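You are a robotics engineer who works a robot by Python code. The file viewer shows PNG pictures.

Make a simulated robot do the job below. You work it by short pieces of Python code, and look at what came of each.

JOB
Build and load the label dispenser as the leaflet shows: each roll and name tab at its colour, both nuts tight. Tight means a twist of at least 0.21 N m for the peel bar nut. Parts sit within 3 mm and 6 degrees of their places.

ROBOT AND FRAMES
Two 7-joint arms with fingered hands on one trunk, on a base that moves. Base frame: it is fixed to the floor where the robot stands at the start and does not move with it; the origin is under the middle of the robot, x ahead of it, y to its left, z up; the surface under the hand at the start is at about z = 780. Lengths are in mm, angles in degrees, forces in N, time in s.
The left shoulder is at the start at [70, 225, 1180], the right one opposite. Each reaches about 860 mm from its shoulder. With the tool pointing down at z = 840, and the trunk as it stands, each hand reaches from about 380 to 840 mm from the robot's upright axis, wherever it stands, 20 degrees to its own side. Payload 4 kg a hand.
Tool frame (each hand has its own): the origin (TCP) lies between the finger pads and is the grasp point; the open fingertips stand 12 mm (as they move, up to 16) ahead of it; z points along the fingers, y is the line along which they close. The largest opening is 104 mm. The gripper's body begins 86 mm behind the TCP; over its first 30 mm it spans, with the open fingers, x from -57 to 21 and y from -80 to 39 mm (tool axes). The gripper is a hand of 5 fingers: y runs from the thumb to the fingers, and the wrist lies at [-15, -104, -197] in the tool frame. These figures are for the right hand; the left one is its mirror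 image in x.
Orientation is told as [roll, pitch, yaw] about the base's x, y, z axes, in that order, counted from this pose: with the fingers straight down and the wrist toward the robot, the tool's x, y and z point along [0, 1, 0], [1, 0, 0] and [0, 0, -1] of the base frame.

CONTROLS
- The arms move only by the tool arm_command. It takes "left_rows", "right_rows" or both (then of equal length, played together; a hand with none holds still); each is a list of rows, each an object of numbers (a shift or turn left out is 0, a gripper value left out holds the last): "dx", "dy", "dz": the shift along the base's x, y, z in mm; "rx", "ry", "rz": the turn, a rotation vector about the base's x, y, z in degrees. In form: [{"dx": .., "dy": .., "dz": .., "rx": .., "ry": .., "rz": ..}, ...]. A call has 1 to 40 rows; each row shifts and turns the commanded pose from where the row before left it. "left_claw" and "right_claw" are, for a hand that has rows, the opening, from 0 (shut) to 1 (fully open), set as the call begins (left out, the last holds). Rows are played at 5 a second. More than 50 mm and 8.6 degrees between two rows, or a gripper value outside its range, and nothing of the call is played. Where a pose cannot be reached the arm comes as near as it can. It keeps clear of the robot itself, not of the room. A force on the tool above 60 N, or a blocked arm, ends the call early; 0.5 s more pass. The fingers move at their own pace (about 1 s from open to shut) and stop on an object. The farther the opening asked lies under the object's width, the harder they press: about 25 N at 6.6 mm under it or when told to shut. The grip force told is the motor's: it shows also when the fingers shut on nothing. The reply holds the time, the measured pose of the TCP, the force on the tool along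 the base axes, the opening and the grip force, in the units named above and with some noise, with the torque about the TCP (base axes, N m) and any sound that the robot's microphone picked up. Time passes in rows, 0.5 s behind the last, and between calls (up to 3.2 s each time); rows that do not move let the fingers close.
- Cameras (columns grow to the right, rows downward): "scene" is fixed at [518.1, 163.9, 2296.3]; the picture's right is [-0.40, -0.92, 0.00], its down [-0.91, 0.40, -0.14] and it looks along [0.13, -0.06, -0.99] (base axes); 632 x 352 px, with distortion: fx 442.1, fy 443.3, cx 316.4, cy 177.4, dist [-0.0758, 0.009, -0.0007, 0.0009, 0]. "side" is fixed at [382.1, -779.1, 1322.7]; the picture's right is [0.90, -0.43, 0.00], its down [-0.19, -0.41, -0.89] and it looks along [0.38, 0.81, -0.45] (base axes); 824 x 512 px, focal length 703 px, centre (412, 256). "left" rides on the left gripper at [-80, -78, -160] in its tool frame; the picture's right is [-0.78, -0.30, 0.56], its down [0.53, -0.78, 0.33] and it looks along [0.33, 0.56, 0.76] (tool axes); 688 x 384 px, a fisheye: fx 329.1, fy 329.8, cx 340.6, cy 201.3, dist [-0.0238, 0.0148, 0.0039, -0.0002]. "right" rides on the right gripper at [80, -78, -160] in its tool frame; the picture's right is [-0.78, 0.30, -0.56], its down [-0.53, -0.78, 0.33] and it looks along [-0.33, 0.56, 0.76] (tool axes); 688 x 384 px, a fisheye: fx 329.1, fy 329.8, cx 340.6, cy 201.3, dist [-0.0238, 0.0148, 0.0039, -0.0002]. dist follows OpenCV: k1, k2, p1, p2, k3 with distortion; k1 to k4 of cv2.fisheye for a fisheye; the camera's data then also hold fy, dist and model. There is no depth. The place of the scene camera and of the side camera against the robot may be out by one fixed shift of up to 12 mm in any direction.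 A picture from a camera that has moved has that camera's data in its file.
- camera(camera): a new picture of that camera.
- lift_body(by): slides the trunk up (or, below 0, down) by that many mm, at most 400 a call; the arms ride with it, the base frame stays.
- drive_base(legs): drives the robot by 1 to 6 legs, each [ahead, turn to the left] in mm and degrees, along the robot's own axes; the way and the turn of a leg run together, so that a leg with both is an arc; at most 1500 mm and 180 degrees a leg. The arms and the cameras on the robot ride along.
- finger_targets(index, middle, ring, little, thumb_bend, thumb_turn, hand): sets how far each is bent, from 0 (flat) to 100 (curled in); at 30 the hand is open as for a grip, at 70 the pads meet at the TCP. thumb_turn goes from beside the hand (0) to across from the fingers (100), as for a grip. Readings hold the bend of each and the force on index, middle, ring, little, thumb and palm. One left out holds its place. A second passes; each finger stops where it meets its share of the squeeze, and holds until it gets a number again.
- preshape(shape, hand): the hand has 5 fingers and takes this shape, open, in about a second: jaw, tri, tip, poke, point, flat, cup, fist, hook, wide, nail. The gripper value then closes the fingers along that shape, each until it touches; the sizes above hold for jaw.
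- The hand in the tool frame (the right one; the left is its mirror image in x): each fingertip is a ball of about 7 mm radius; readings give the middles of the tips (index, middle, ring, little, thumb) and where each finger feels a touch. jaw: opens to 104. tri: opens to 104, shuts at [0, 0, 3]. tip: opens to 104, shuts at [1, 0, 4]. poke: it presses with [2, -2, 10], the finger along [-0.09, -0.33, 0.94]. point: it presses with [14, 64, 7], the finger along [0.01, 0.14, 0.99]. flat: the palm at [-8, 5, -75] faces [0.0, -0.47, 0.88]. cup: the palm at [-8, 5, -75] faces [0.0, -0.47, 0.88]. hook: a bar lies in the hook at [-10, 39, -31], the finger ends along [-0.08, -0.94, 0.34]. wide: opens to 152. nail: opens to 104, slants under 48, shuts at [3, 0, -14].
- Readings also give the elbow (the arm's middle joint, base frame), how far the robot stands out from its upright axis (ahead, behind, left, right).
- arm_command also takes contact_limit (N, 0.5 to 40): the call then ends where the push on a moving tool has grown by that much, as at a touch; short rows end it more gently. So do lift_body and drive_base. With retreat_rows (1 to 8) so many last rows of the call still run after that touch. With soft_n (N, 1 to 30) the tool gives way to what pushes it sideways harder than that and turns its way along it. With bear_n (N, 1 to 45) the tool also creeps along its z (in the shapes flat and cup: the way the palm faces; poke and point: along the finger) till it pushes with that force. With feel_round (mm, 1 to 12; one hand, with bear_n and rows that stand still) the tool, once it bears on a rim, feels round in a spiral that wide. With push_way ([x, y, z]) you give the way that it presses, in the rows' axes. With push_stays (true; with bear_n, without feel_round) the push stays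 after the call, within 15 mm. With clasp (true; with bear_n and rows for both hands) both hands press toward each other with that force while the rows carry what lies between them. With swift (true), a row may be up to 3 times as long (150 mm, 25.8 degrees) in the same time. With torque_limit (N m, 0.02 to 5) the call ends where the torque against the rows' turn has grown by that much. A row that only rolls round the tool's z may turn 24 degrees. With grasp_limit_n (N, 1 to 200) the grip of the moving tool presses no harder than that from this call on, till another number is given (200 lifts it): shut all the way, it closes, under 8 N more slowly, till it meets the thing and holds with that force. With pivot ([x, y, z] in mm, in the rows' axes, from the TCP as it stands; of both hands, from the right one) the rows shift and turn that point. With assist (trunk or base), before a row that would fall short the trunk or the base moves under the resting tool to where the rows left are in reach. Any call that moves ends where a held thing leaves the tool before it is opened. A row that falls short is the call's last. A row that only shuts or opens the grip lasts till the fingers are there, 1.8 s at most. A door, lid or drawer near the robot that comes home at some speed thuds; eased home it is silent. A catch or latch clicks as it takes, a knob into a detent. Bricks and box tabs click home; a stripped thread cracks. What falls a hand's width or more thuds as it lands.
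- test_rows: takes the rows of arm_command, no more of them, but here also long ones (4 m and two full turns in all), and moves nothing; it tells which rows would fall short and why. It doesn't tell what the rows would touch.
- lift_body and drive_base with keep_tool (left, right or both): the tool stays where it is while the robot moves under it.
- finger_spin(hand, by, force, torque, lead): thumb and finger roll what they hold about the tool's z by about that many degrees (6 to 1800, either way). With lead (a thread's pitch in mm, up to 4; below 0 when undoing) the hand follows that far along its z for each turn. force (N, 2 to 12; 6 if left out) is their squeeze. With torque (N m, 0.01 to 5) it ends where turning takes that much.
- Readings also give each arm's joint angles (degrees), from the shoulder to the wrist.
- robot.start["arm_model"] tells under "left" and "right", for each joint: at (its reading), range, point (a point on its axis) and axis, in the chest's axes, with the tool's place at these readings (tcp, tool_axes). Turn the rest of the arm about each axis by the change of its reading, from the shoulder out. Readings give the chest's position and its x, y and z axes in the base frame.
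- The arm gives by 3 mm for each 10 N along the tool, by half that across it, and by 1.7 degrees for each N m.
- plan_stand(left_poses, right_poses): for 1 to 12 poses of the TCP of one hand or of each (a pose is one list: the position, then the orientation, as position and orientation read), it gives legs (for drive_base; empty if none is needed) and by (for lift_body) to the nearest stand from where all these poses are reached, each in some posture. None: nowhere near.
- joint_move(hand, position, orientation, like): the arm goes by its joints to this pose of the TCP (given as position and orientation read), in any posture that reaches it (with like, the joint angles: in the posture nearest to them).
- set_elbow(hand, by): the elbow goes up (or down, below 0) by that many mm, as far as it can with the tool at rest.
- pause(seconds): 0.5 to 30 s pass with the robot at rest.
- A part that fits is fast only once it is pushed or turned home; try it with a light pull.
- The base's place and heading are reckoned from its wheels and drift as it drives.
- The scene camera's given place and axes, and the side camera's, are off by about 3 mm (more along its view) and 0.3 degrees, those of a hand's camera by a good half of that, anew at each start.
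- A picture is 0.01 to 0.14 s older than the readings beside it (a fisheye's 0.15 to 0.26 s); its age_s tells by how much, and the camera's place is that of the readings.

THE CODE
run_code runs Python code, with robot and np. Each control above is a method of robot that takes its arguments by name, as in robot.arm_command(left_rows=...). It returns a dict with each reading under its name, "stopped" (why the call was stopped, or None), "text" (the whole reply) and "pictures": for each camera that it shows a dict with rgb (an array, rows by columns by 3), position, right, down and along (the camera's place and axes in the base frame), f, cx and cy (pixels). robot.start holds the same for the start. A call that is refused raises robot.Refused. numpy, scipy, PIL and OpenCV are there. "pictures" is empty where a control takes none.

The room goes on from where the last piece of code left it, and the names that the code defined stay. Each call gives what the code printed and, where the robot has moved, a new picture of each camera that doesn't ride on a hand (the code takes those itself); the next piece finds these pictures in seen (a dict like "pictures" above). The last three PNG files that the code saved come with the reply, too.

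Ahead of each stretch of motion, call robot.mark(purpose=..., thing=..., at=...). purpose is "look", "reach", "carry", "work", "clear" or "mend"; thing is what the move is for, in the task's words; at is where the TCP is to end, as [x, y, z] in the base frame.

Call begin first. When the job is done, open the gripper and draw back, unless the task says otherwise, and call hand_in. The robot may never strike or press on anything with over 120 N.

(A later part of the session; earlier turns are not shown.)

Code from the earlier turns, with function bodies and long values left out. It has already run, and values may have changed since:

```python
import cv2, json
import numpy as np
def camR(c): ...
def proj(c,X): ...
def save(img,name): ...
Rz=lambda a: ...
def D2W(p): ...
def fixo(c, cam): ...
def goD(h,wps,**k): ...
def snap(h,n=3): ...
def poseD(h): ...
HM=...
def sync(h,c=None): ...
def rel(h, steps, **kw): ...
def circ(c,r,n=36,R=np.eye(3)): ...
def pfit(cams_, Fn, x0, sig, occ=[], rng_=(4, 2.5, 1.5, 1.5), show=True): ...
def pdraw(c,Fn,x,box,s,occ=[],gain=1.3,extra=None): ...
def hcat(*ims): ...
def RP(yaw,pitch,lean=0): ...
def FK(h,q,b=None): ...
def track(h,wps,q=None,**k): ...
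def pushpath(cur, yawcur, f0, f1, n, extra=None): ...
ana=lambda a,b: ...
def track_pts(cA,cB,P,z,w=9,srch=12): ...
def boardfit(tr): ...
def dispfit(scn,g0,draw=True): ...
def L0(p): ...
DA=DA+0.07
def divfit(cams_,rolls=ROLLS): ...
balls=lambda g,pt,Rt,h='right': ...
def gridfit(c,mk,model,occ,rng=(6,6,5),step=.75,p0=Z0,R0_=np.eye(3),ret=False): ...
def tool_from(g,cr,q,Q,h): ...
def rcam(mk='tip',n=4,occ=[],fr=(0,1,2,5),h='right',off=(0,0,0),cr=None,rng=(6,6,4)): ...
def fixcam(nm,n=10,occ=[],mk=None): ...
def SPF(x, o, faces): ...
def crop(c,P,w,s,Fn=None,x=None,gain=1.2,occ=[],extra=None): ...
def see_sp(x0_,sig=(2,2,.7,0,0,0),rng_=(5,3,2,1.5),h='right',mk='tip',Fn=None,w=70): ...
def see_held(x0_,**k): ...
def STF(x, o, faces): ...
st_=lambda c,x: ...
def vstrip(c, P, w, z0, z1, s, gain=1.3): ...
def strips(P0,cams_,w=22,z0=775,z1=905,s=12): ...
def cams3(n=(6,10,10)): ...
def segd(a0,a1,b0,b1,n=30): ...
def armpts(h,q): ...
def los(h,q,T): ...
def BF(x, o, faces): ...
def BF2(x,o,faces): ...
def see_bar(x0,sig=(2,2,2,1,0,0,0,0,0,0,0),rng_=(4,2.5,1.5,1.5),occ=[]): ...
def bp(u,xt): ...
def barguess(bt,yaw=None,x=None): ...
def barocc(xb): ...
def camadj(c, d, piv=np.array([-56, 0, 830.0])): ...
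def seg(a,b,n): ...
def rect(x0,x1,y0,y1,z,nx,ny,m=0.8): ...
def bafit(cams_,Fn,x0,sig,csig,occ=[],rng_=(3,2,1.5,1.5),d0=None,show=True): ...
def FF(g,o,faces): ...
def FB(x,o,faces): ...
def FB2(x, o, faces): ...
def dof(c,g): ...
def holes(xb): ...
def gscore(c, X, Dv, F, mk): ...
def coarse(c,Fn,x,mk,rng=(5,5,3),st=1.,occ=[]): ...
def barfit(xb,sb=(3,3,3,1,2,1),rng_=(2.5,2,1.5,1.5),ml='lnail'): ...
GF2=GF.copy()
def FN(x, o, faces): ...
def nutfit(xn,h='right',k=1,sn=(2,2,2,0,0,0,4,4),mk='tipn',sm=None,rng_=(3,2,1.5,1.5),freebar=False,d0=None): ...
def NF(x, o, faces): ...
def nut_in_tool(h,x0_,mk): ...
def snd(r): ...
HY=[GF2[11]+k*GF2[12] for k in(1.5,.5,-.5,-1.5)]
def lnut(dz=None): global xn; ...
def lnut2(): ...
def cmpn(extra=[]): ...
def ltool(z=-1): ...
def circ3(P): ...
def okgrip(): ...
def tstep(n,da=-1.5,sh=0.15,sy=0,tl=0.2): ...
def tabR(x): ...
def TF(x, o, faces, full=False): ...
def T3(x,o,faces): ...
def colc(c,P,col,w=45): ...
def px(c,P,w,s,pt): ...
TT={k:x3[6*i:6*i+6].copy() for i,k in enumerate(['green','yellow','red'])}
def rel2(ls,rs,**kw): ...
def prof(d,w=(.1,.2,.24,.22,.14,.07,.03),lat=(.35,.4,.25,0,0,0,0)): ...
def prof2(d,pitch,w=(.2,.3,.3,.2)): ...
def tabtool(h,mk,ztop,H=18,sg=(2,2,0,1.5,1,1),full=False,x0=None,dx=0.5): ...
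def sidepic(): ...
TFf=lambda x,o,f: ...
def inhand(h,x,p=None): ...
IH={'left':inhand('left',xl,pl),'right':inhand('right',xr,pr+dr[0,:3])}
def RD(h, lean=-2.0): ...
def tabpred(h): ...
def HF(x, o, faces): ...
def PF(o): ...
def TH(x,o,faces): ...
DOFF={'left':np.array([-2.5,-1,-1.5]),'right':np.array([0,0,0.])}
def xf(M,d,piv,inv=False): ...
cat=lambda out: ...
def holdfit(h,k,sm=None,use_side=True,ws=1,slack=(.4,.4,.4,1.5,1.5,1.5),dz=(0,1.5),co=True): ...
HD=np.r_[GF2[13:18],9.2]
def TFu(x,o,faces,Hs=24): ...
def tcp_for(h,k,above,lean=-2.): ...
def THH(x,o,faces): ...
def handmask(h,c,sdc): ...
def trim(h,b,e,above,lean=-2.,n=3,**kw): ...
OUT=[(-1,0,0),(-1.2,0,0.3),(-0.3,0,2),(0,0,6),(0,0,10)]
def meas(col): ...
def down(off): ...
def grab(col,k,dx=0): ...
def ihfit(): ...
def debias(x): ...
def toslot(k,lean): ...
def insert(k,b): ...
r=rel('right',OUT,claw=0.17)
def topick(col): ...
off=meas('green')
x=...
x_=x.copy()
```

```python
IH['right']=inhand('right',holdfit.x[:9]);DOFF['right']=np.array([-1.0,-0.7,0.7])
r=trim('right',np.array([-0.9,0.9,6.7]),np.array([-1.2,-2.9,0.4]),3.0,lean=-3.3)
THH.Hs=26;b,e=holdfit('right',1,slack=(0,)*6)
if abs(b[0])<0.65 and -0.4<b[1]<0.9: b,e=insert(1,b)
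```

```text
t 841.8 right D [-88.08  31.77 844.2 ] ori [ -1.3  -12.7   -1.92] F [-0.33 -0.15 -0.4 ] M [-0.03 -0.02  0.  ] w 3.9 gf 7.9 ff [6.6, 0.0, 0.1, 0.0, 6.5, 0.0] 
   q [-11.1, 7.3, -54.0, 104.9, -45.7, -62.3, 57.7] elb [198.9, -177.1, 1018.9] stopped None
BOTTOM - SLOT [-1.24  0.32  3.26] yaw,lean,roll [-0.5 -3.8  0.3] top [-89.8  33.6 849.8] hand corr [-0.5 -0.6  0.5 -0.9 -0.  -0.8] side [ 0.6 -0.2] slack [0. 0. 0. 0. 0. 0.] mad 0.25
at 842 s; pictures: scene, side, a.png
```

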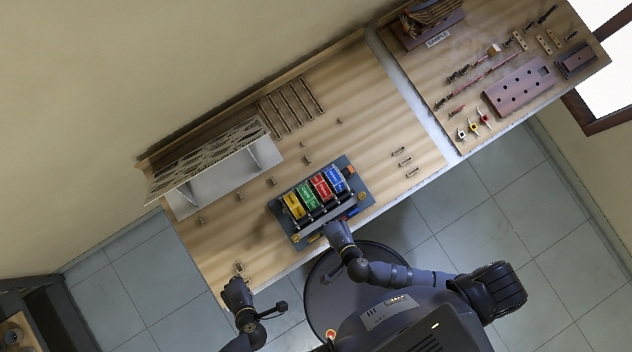

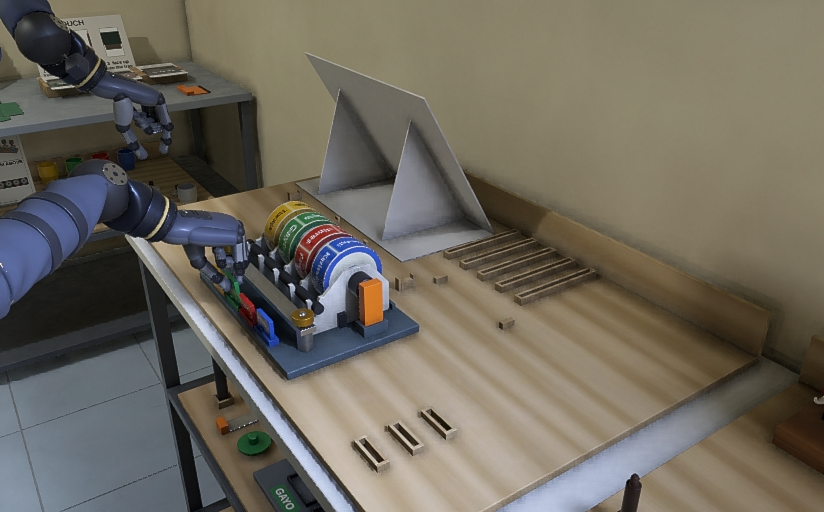

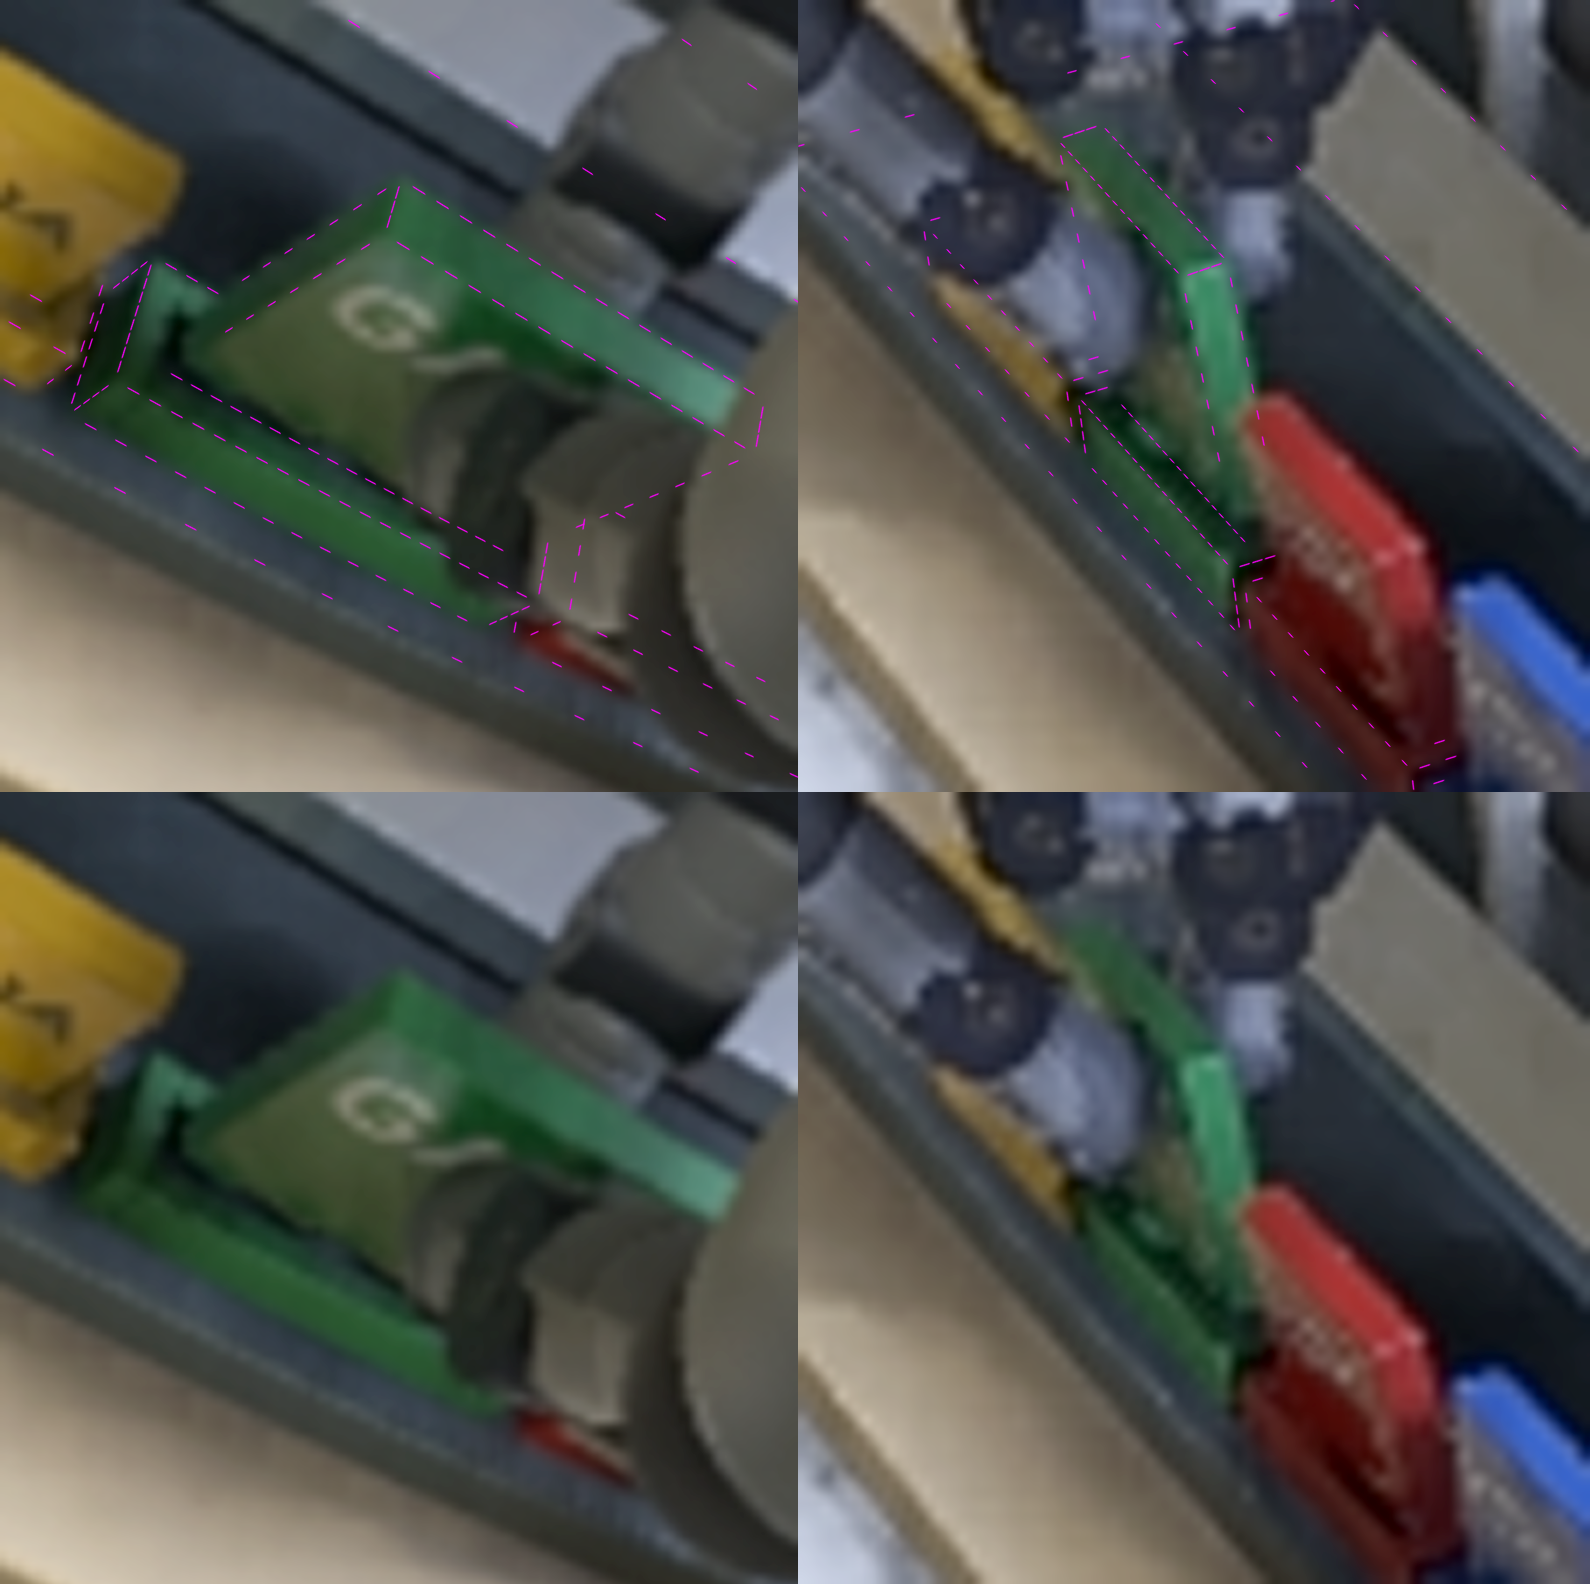

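```python
r=rel('right',[(0.6,0,-0.5),(0.5,0,-0.5),(0,0,0)])
THH.Hs=26;b,e=holdfit('right',1,slack=(0,)*6)
if abs(b[0])<0.7 and -0.5<b[1]<0.9: b,e=insert(1,b)
```

```text
t 842.5 right D [-87.4   33.69 842.  ] ori [ -1.3  -12.7   -1.92] F [-0.28 -0.56  0.  ] M [ 0.03 -0.    0.  ] w 3.9 gf 7.7 ff [6.5, 0.0, 0.1, 0.1, 6.4, 0.0] 
   q [-11.0, 7.1, -54.0, 104.3, -45.9, -62.1, 58.0] elb [196.2, -174.6, 1020.0] stopped None
BOTTOM - SLOT [-0.96  1.22  1.39] yaw,lean,roll [-0.4 -3.5  0.5] top [-89.3  34.3 847.9] hand corr [-0.9  0.1  1.1 -0.7  0.3 -0.5] side [ 0.7 -0.4] slack [0. 0. 0. 0. 0. 0.] mad 0.26
at 843 s; pictures: scene, side, a.png
```

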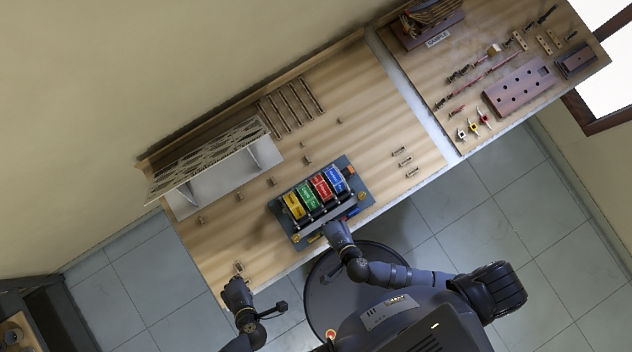

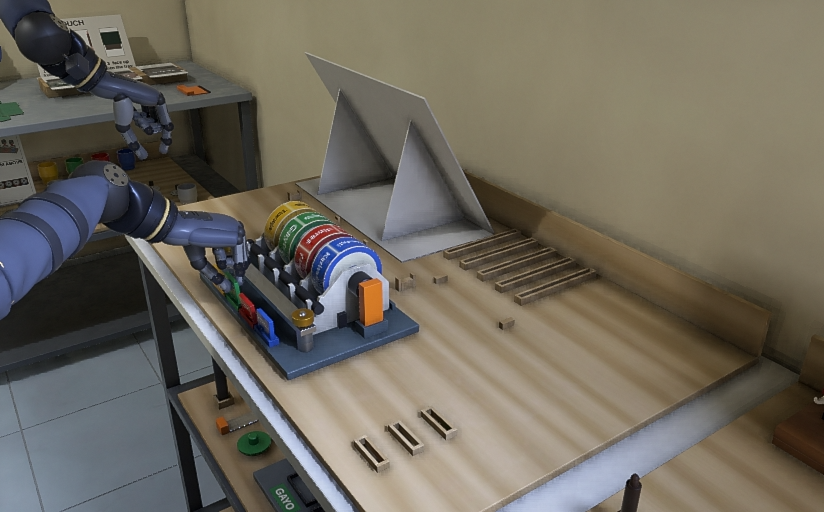

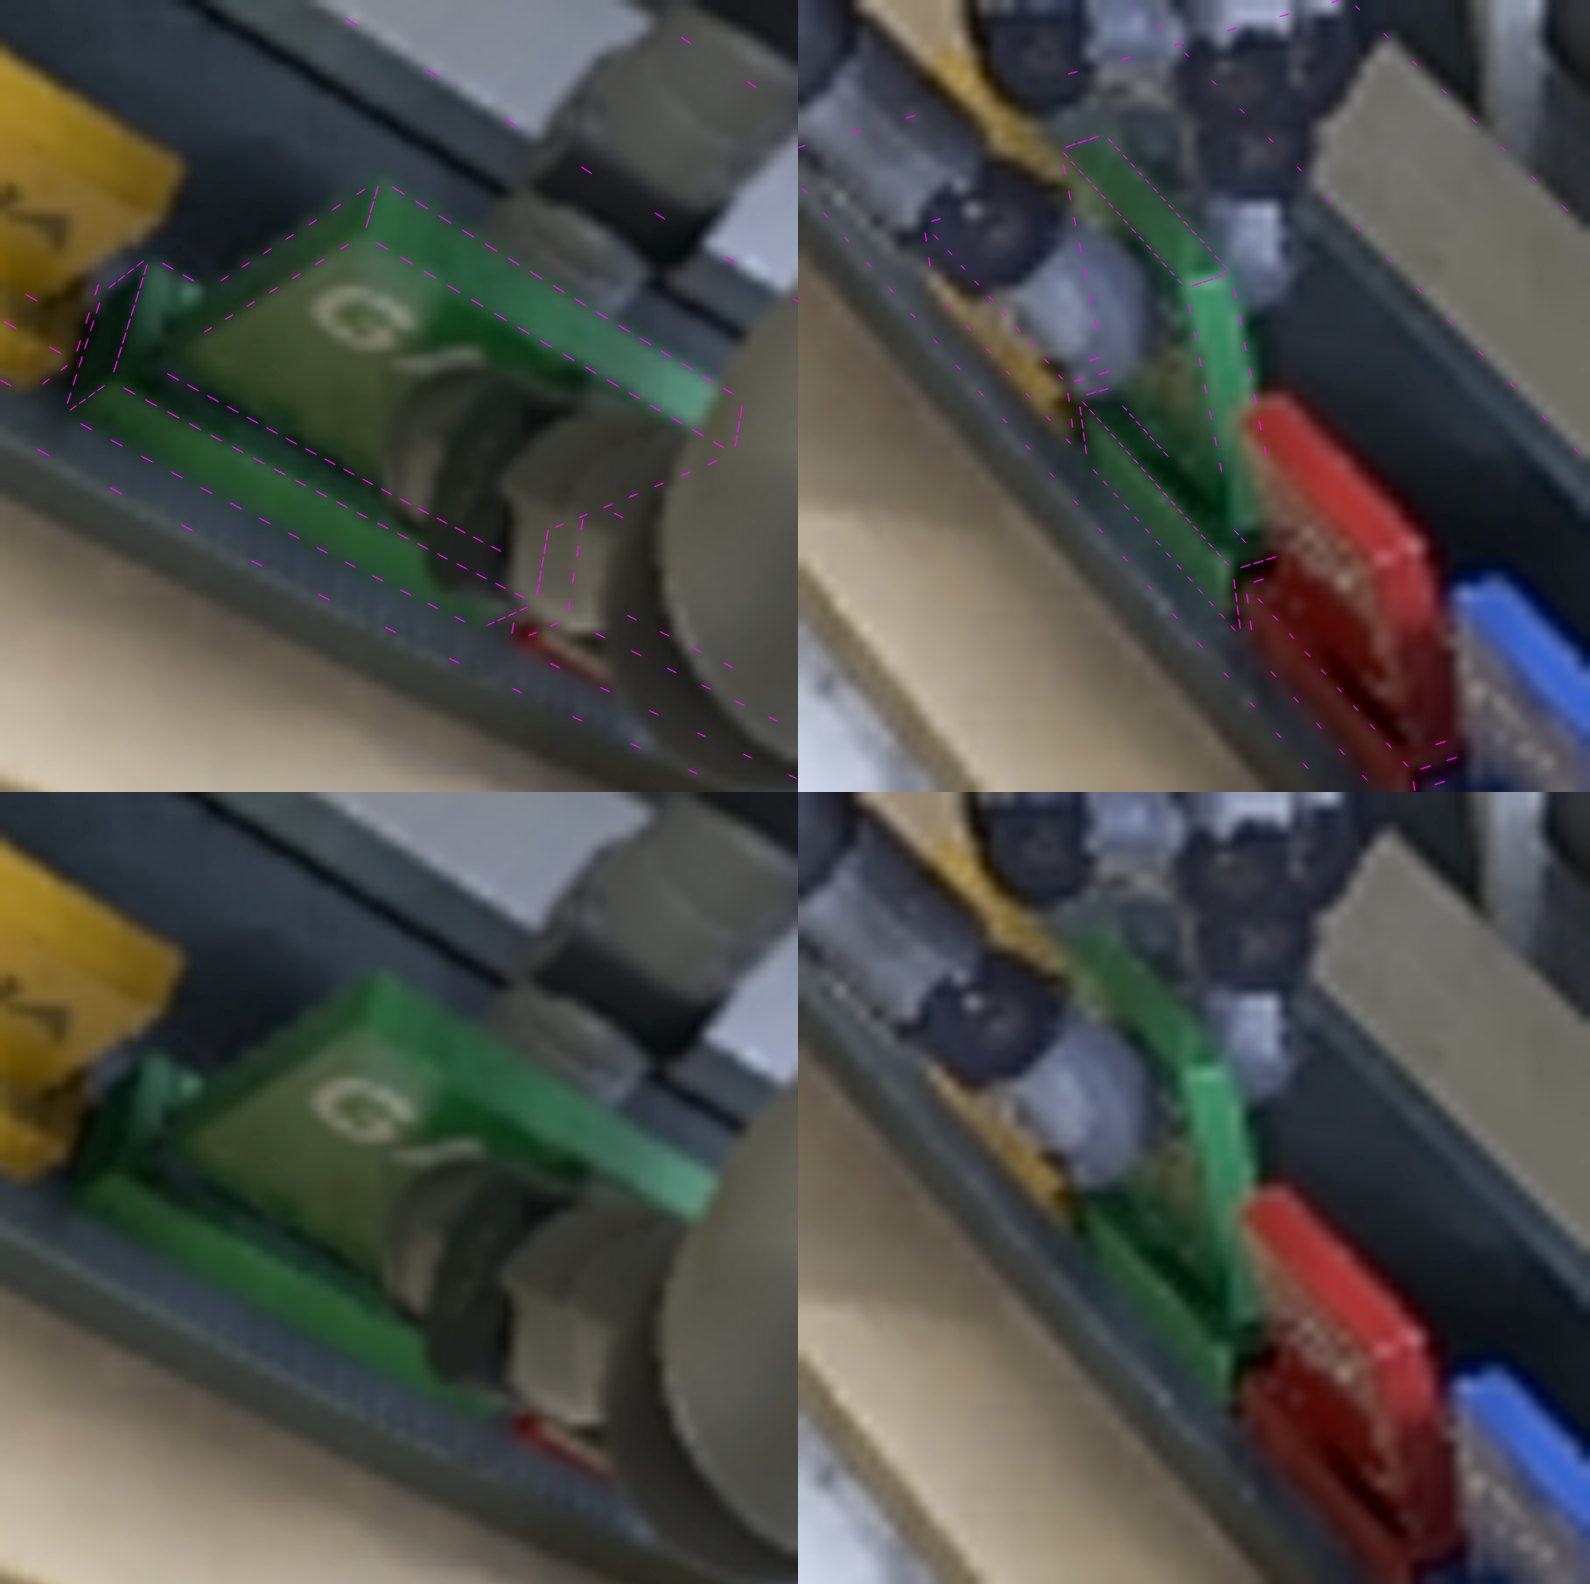

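```python
r=rel('right',[(0.7,-0.6,0),(0,0,-0.6)]+[(0,0,-1.2)]*7+[(0,0,-1)]*3+[(0,0,0)],contact_limit=2.5);print(snd(r),r.get('right_touch'))
THH.Hs=21;b,e=holdfit('right',1,slack=(0,)*6)
```

```text
t 845.6 right D [-85.7   32.84 832.3 ] ori [ -1.1  -12.7   -1.82] F [ 0.35 -0.35  1.  ] M [-0.03  0.    0.03] w 3.4 gf 8.0 ff [6.8, 0.0, 0.0, 0.0, 7.1, 0.0] 
   q [-10.8, 6.9, -53.7, 102.4, -46.4, -60.6, 59.2] elb [199.4, -171.3, 1022.0] stopped stopped in row 13 (right hand): the force on the tool changed by as much as was asked; the commanded pose now lies on the row's line, as far along as the tool got
{} [[1.0, 3.0, 3.0], None, None, None, [0.4, -2.7, 3.3]]
BOTTOM - SLOT [ 1.05  0.88 -9.2 ] yaw,lean,roll [-0.4 -3.4  0.7] top [-87.3  33.9 837.3] hand corr [ 0.1  0.1 -0.5 -0.4  0.3 -0.5] side [ 0.6 -0.3] slack [0. 0. 0. 0. 0. 0.] mad 0.25
at 846 s; pictures: scene, side, a.png
```

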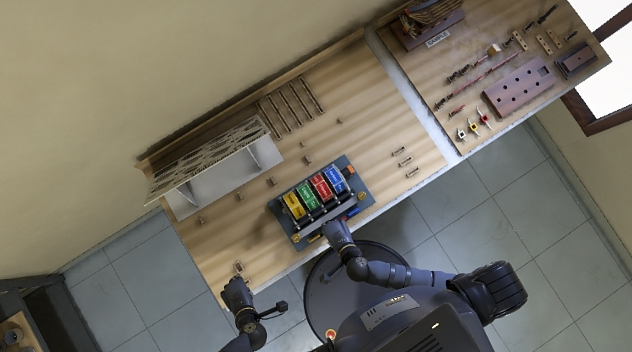

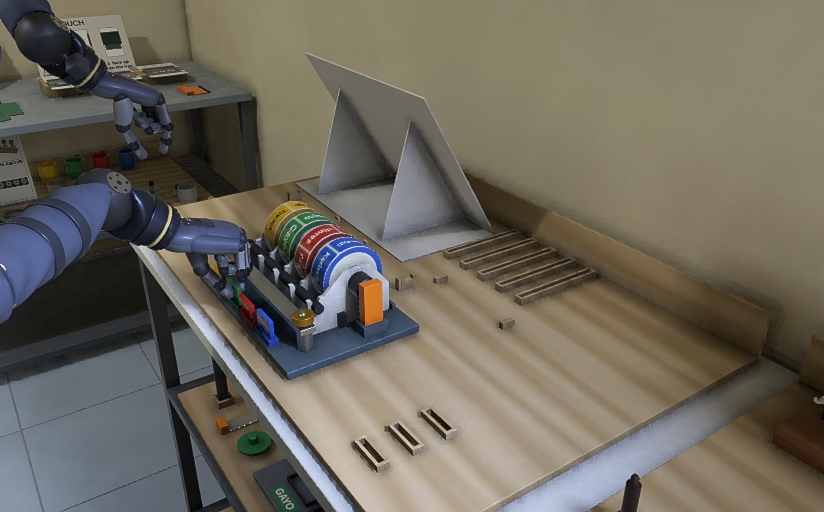

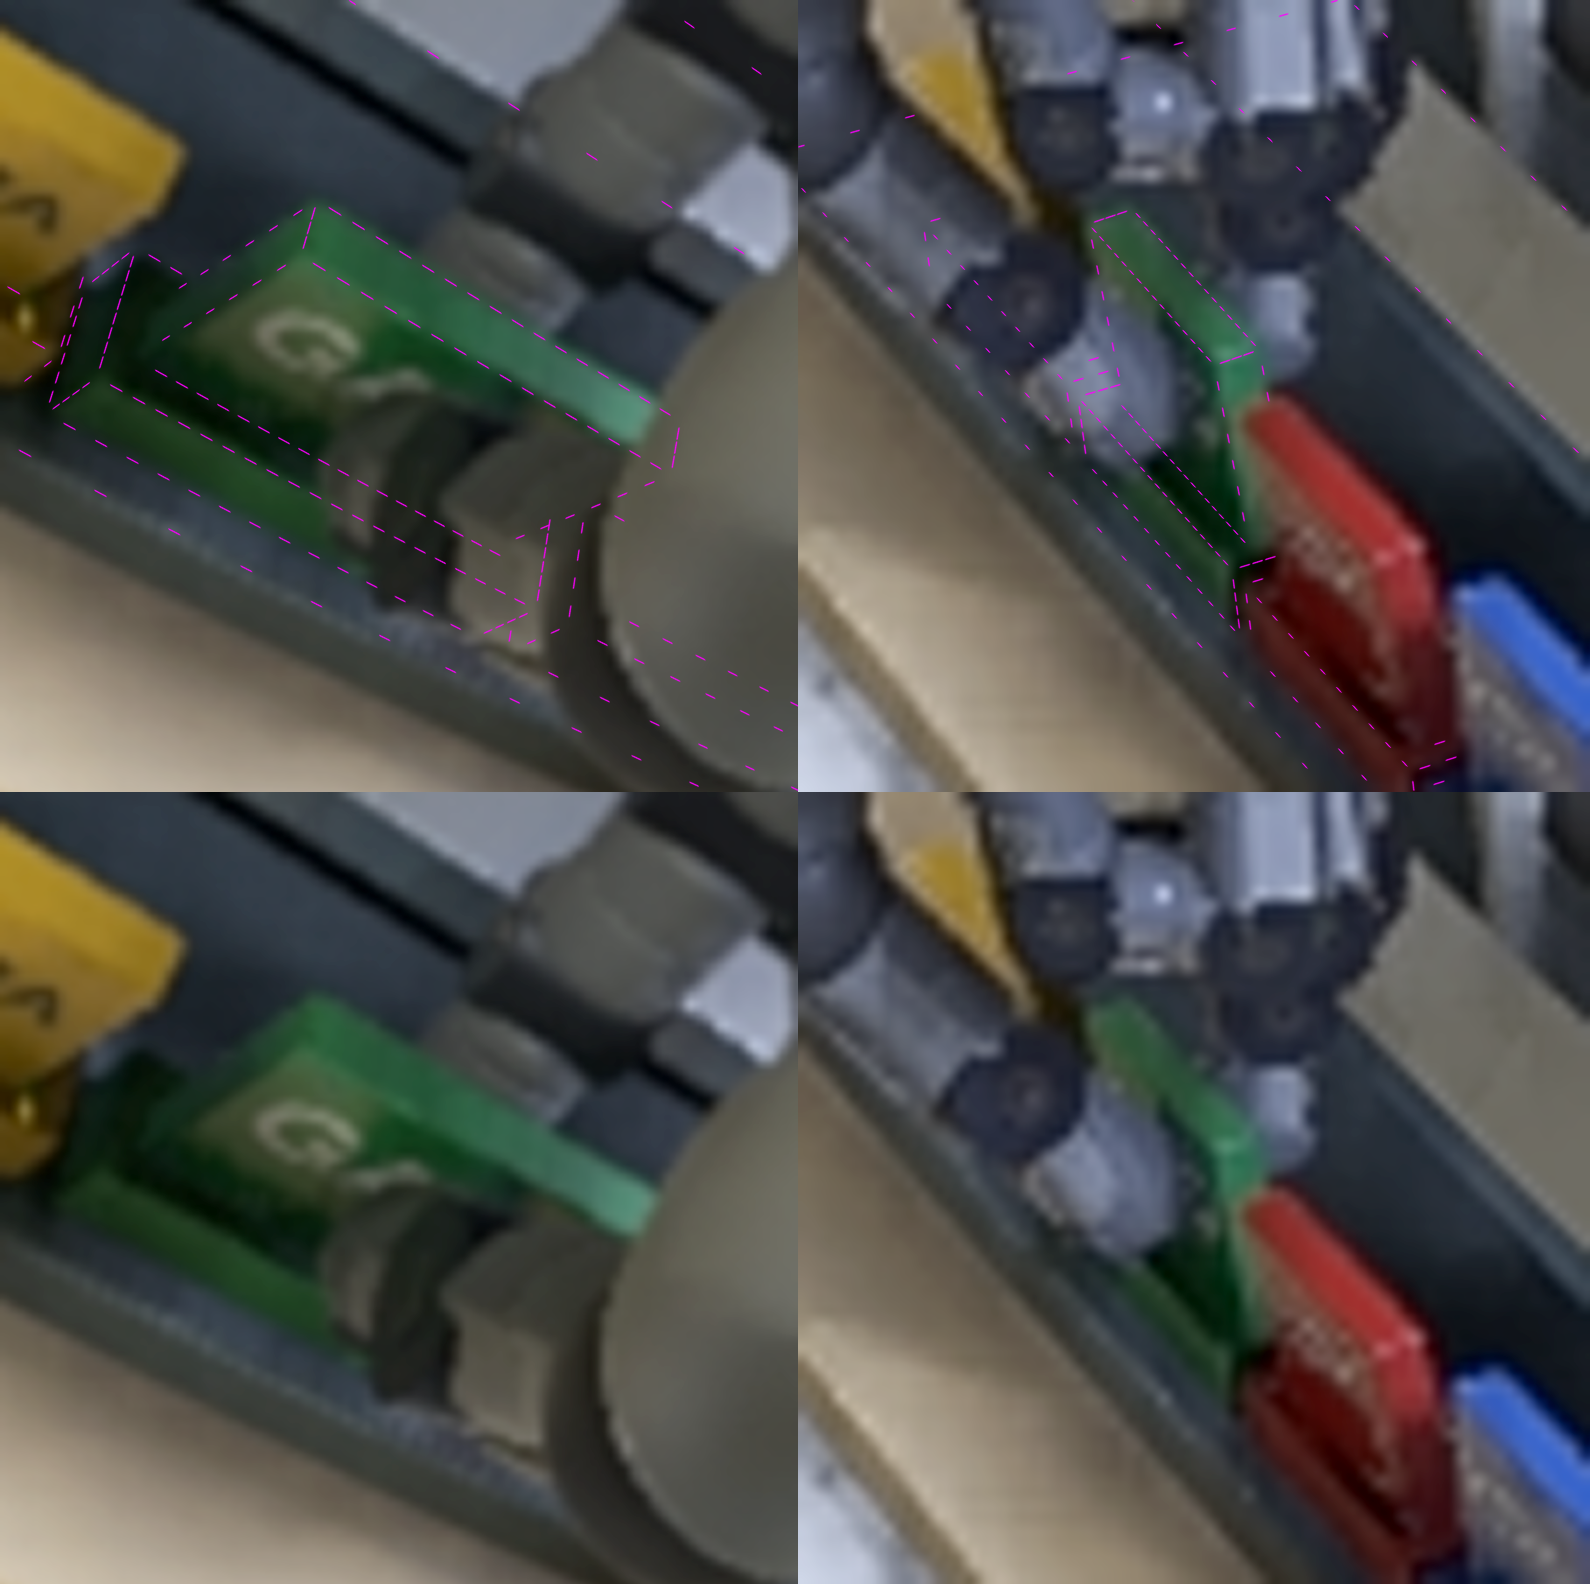

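```python
c,sd=holdfit.c;xx=holdfit.x;sd2=camadj(sd,np.r_[-xx[23],0,-xx[24],0,0,0]);c2=camadj(c,xx[17:23],piv=np.r_[xx[9:11],835.])
def T4(x,o,faces):
    out=[TF(np.r_[x[6*k:6*k+6],5.5,39.8,22],o,faces) for k in range(len(x)//6)];return cat(out)
x0=np.r_[-87.5,HY[2],837.3,0,-3,0,-86.5,HY[3],837.3,0,0,0]
xs=pfit([(sd2,None,1)],T4,x0,[3,.5,1.5,2,6,0]*2,rng_=(3,2,1.5,1.5))
xy=pfit([(c2,None,1)],T4,np.r_[-87,HY[0],837.3,0,-2,0],[3,1,0,2,6,0],rng_=(3,2,1.5,1.5))
save(hcat(crop(sd2,[-86,-45,825],28,14,T4,xs),crop(c2,[-86,86,825],56,7,T4,xy)),'a.png')
save(hcat(vstrip(sd2,np.array([-86.3,HY[2]-20,0]),16,800,850,14)[0],vstrip(sd2,np.array([-86.3,HY[3]-20,0]),16,800,850,14)[0]),'b.png')
```

```text
pfit [-87.63 -19.15 837.61  13.53  -3.13   0.   -86.55 -71.71 839.25   0.36   0.47   0.  ] n [107] mad 0.19
pfit [-89.17  86.42 837.3   -0.53  -4.02   0.  ] n [56] mad 0.21
at 846 s; pictures: a.png, b.png
```

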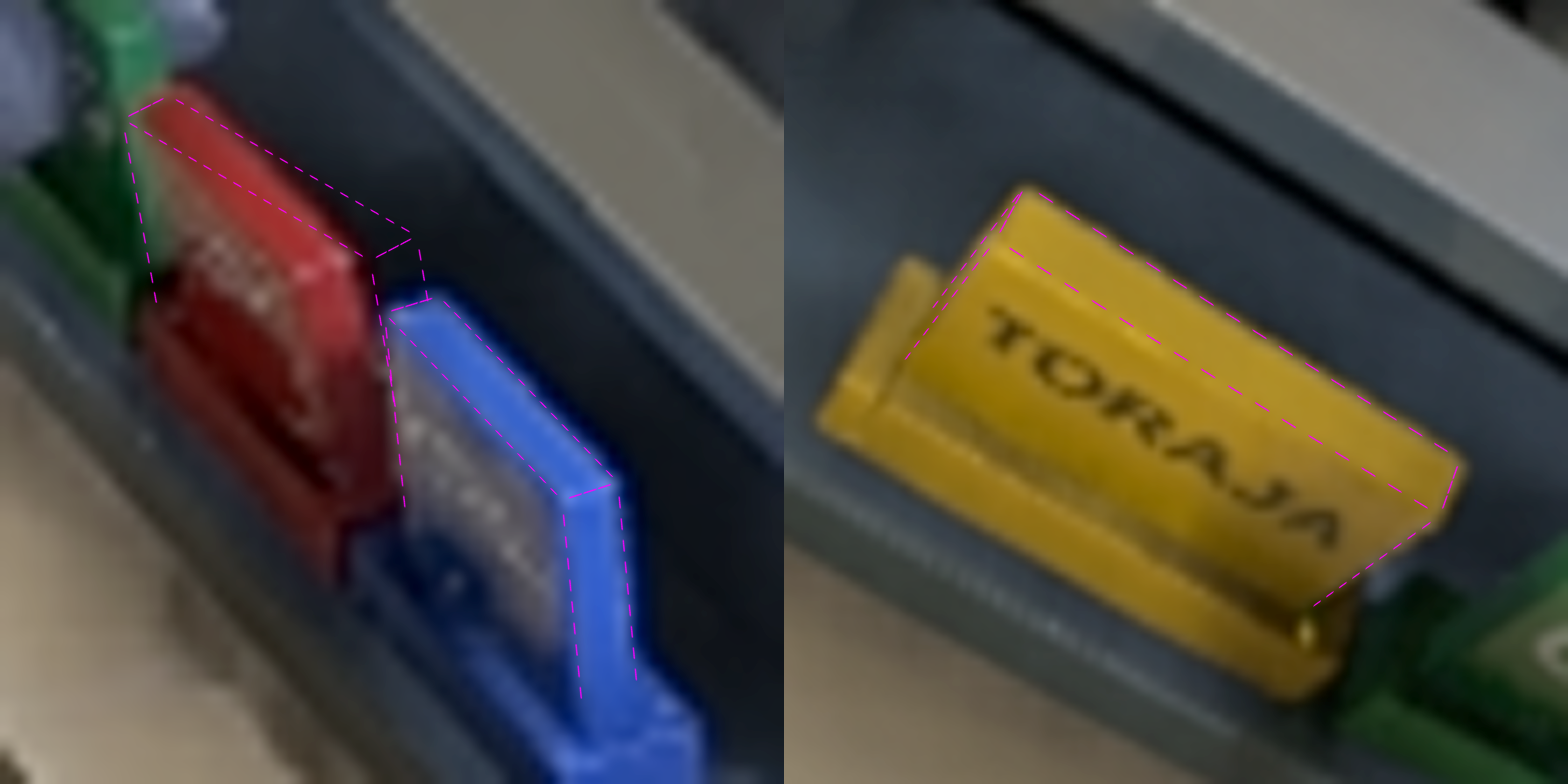

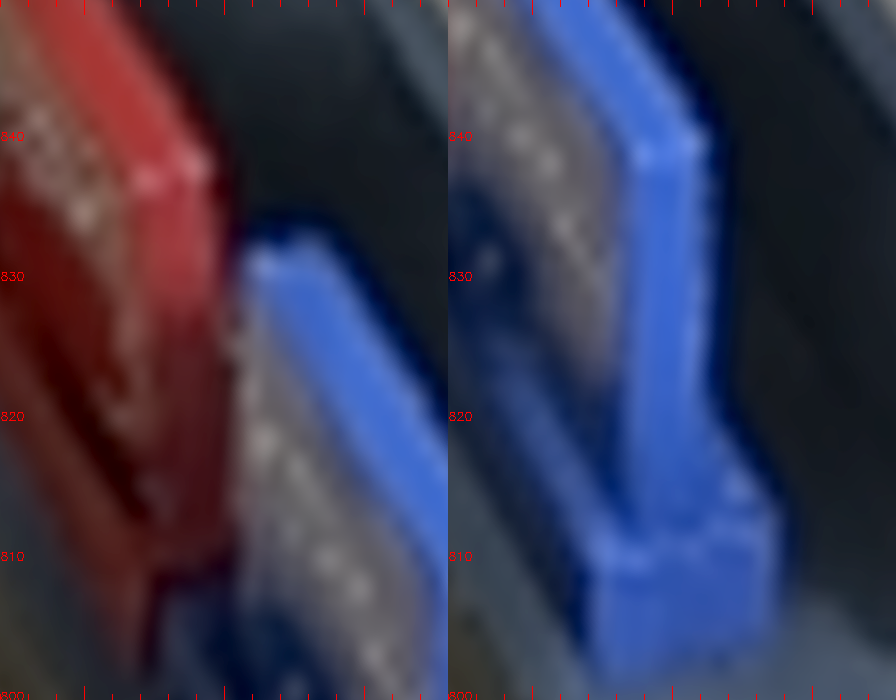

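```python
p,R=poseD('right');pv=R@(IH['right'][0]+IH['right'][1]@[0,0,-24])
r=rel('right',[(0,0,0.2,0,1.3,0),(0,0,0.1,0,1.3,0),(0,0,0)],pivot=(Rz(DA)@pv).tolist());print(snd(r),r.get('right_touch'))
b,e=holdfit('right',1,slack=(0,)*6)
```

```text
t 846.3 right D [-83.68  32.14 832.8 ] ori [ -1.2  -10.2   -1.92] F [-0.27  0.95  0.6 ] M [-0.02  0.01  0.  ] w 3.4 gf 8.2 ff [6.6, 0.0, 0.1, 0.0, 7.1, 0.1] 
   q [-10.1, 6.4, -53.0, 102.8, -42.8, -62.3, 56.4] elb [205.8, -171.4, 1017.6] stopped None
{} [[1.4, 2.8, 2.9], None, None, None, [0.9, -2.6, 4.7]]
BOTTOM - SLOT [ 0.95  0.67 -9.28] yaw,lean,roll [-0.3 -1.2  1. ] top [-86.1  33.5 837.3] hand corr [-1.1 -0.3 -0.5 -0.3  0.2 -0.4] side [ 0.6 -0.3] slack [0. 0. 0. 0. 0. 0.] mad 0.27
at 846 s; pictures: scene, side, a.png
```

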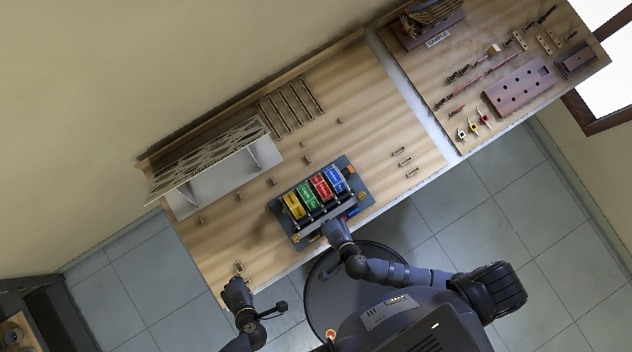

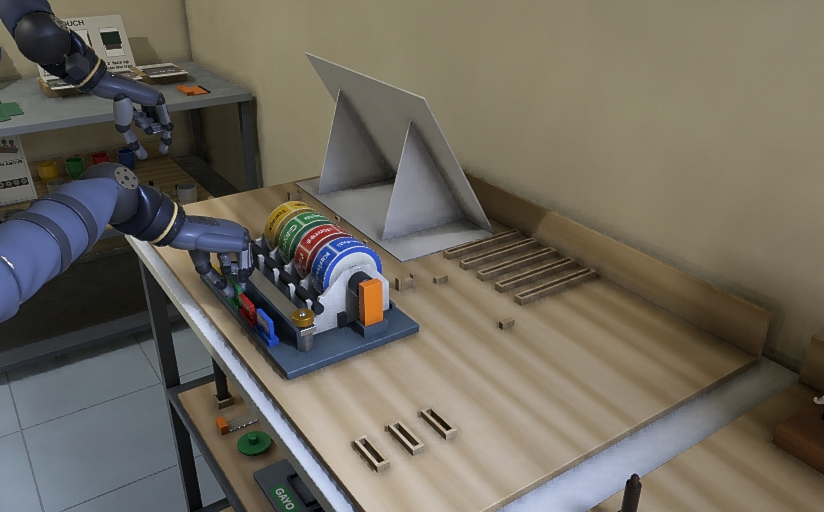

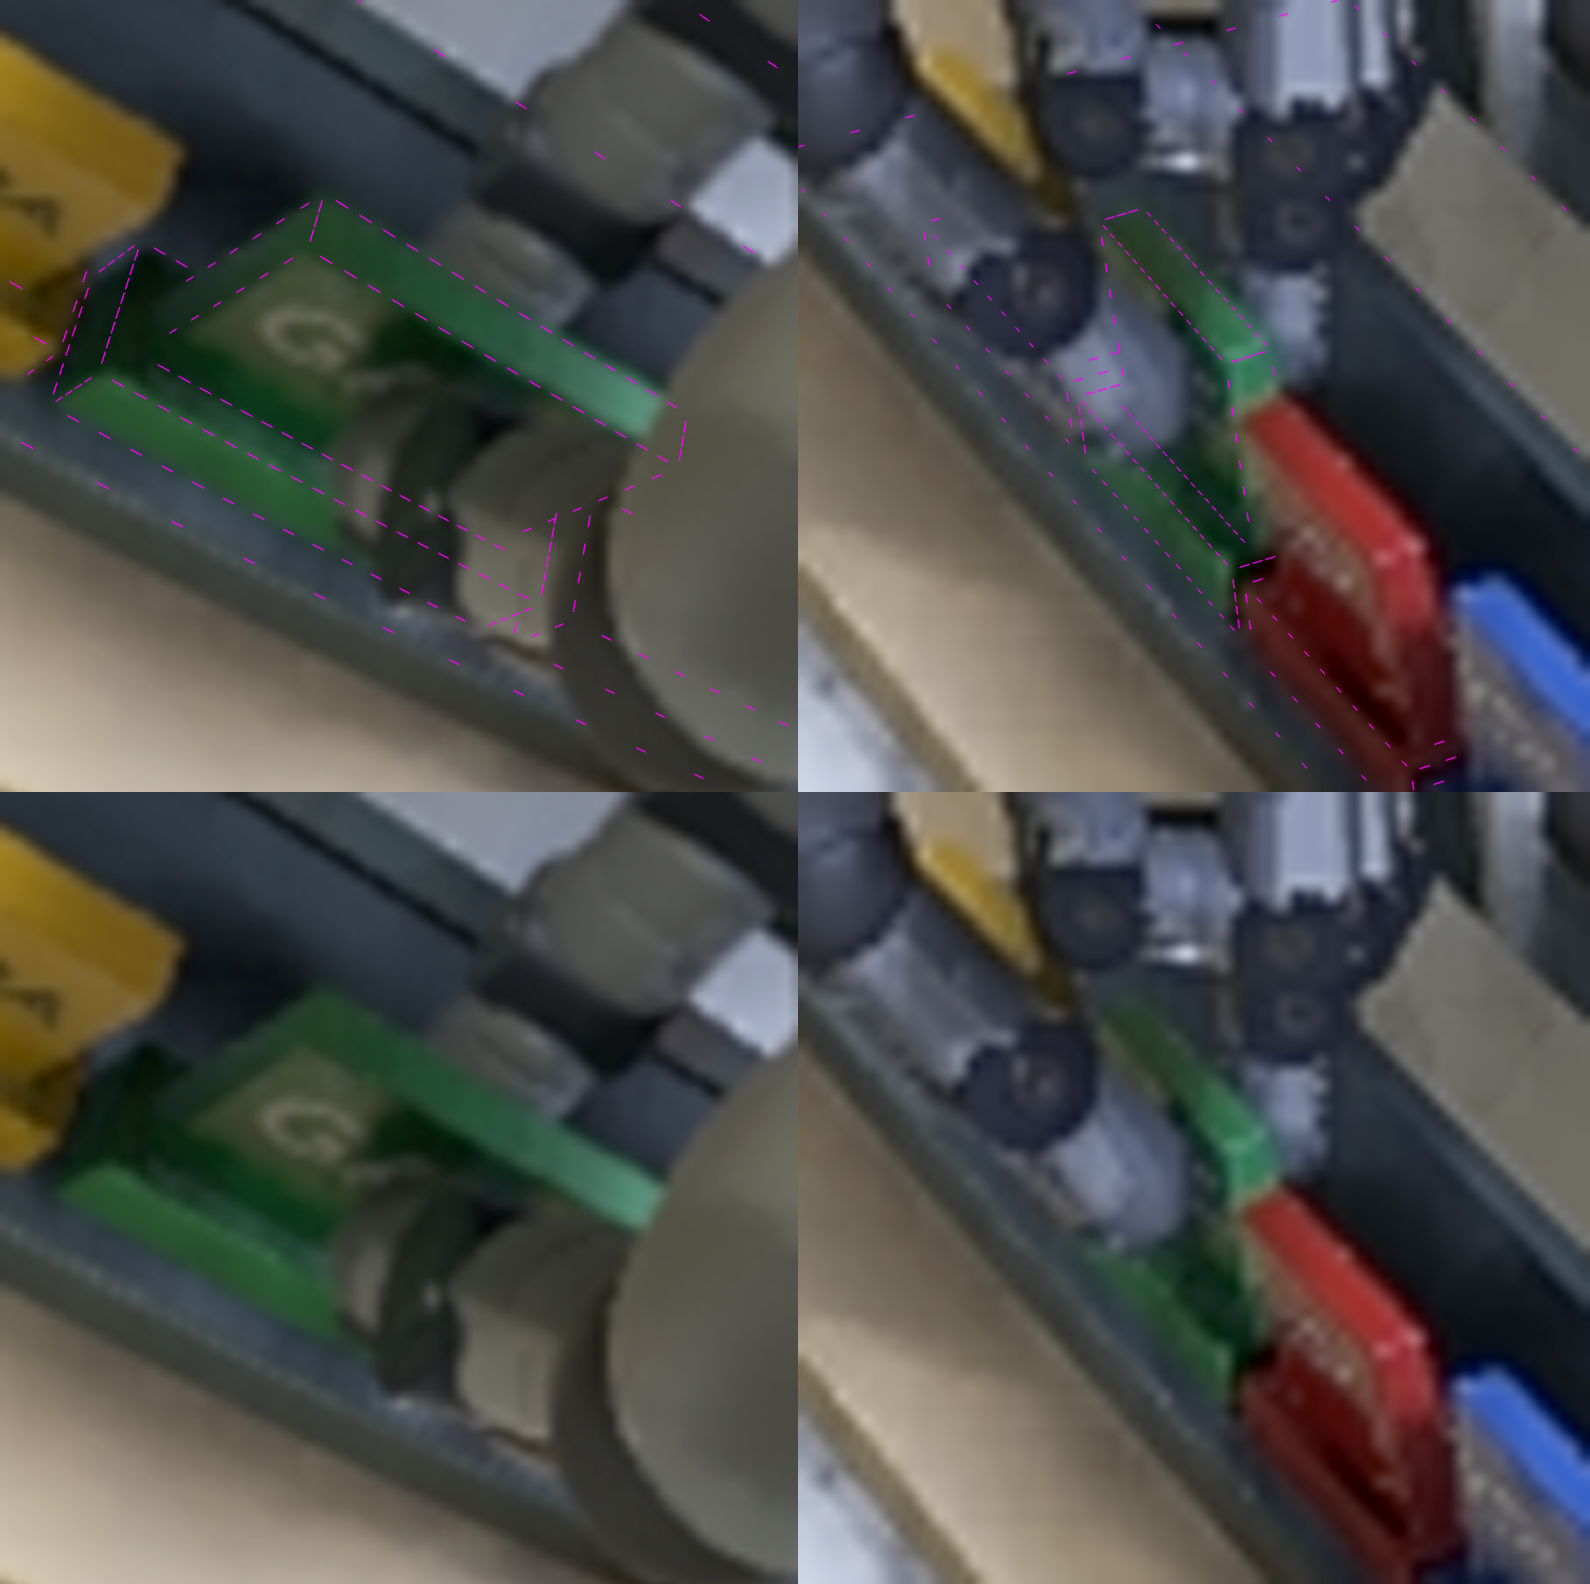

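```python
robot.mark(purpose='clear',thing='green name tab',at=D2W([-85,32,856]).tolist())
r=rel('right',[(0,0,0),(-0.4,0,0.5),(-0.4,0,1),(0,0,3),(0,0,8),(0,0,8),(0,0,4)],claw=0.15);print(snd(r));PLACED=[0,1,2,3]
def HA(x,o,f): return cat([PF(o)]+[(lambda a:(a[0],a[1],a[2]+(TF(np.r_[GF2[10],HY[j],838,0,0,0,7.5,42,26],o,f,True)[2])))(HF(np.r_[GF2[10],HY[j],HD],o,f)) for j in range(4)])
def TA(x,o,f):
    # four tabs given by foot x, y, top z, lean
    out=[]
    for j in range(4):
        fx,y,z,le=x[4*j:4*j+4];out.append(TF(np.r_[fx+33.5*np.sin(np.radians(le)),y,z,0,le,0,5.5,39.8,22],o,f))
    out+=[PF(o)]+[(lambda a,k:(a[0][k(a)],a[1][k(a)],a[2]))(HF(np.r_[GF2[10],HY[j],HD],o,f),lambda a:(abs(a[0][:,0]-GF2[10])>5)|(abs(a[0][:,1]-HY[j])>22)) for j in range(4)]
    return cat(out)
XT=np.r_[-86,HY[0],837.6,-4,-86,HY[1],837.6,-1,-86,HY[2],837.6,-4,-86.3,HY[3],837.6,0]
def alltabs(x0=None,mk='tip23'):
    global XT
    c=fixo(sync('right',snap('right',8)),'right');sd=sidepic();p,R=poseD('right')
    U=[proj(sd,D2W(circ(p+R@np.array(q),r_,R=Rz(-DA)@camR(sd).T))) for q,r_ in [([0,-14,3],9.5),([0,14,3],9.5),([0,26,-10],10),([0,-28,-11],11),([-10,-3,-32],11),([-38,-3,-45],12),([-38,25,-45],12),([0,-45,-45],14),([0,-60,-120],45),([-30,30,-110],30)]]
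    sm=cv2.convexHull(np.vstack(U).astype(np.float32))[:,0]
    c1=camadj(c,np.r_[DOFF['right'],0,0,0]);x0=XT if x0 is None else x0;c1,dl=coarse(c1,TA,x0,HM[mk],rng=(3,3,1.5))
    x,g,d=bafit([(c1,HM[mk],1),(camadj(sd,np.r_[-.6,0,.4,0,0,0]),sm,1)],TA,x0,[.3,.3,.3,3]*4,[[2,2,2,.4,.4,.4],[.5,0,.5,0,0,0]],rng_=(3,2,1.5,1.5),show=False)
    print('foot x, y, top z, lean\n',x.reshape(4,4).round(1),'top x',(x[0::4]+33.5*np.sin(np.radians(x[3::4]))).round(1),'hand corr',DOFF['right']+dl+d[0,:3],d.round(1).tolist());XT=x;alltabs.corr=DOFF['right']+dl+d[0,:3]
    u=proj(g[0],D2W([-86,40,825]))[0].astype(int)
    save(pdraw(g[0],TA,x,(max(u[0]-170,0),max(u[1]-100,0),min(u[0]+150,688),min(u[1]+90,384)),5),'a.png');save(crop(g[1],[-86,5,825],48,14,TA,x),'b.png');alltabs.g=g
alltabs()
```

```text
t 848.9 right D [-88.26  32.61 856.2 ] ori [ -1.2  -10.2   -1.92] F [ 0.24  0.97 -0.4 ] M [0.07 0.02 0.01] w 15.9 gf 0.0 ff [0.0, 0.0, 0.1, 0.0, 0.0, 0.1] 
   q [-10.7, 6.1, -53.1, 107.3, -42.1, -65.5, 53.1] elb [199.6, -169.9, 1021.5] stopped None
{}
foot x, y, top z, lean
 [[-86.1  86.5 837.8  -7.3]
 [-85.5  33.3 838.1  -0.9]
 [-86.1 -19.1 837.7  -6.8]
 [-86.5 -71.6 838.9   0.2]] top x [-90.3 -86.  -90.1 -86.4] hand corr [-0.76 -1.18 -0.24] [[-0.8, 0.5, 0.6, -0.8, -0.0, -0.4], [0.1, 0.0, -0.4, 0.0, 0.0, 0.0]]
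at 849 s; pictures: scene, side, a.png, b.png
```

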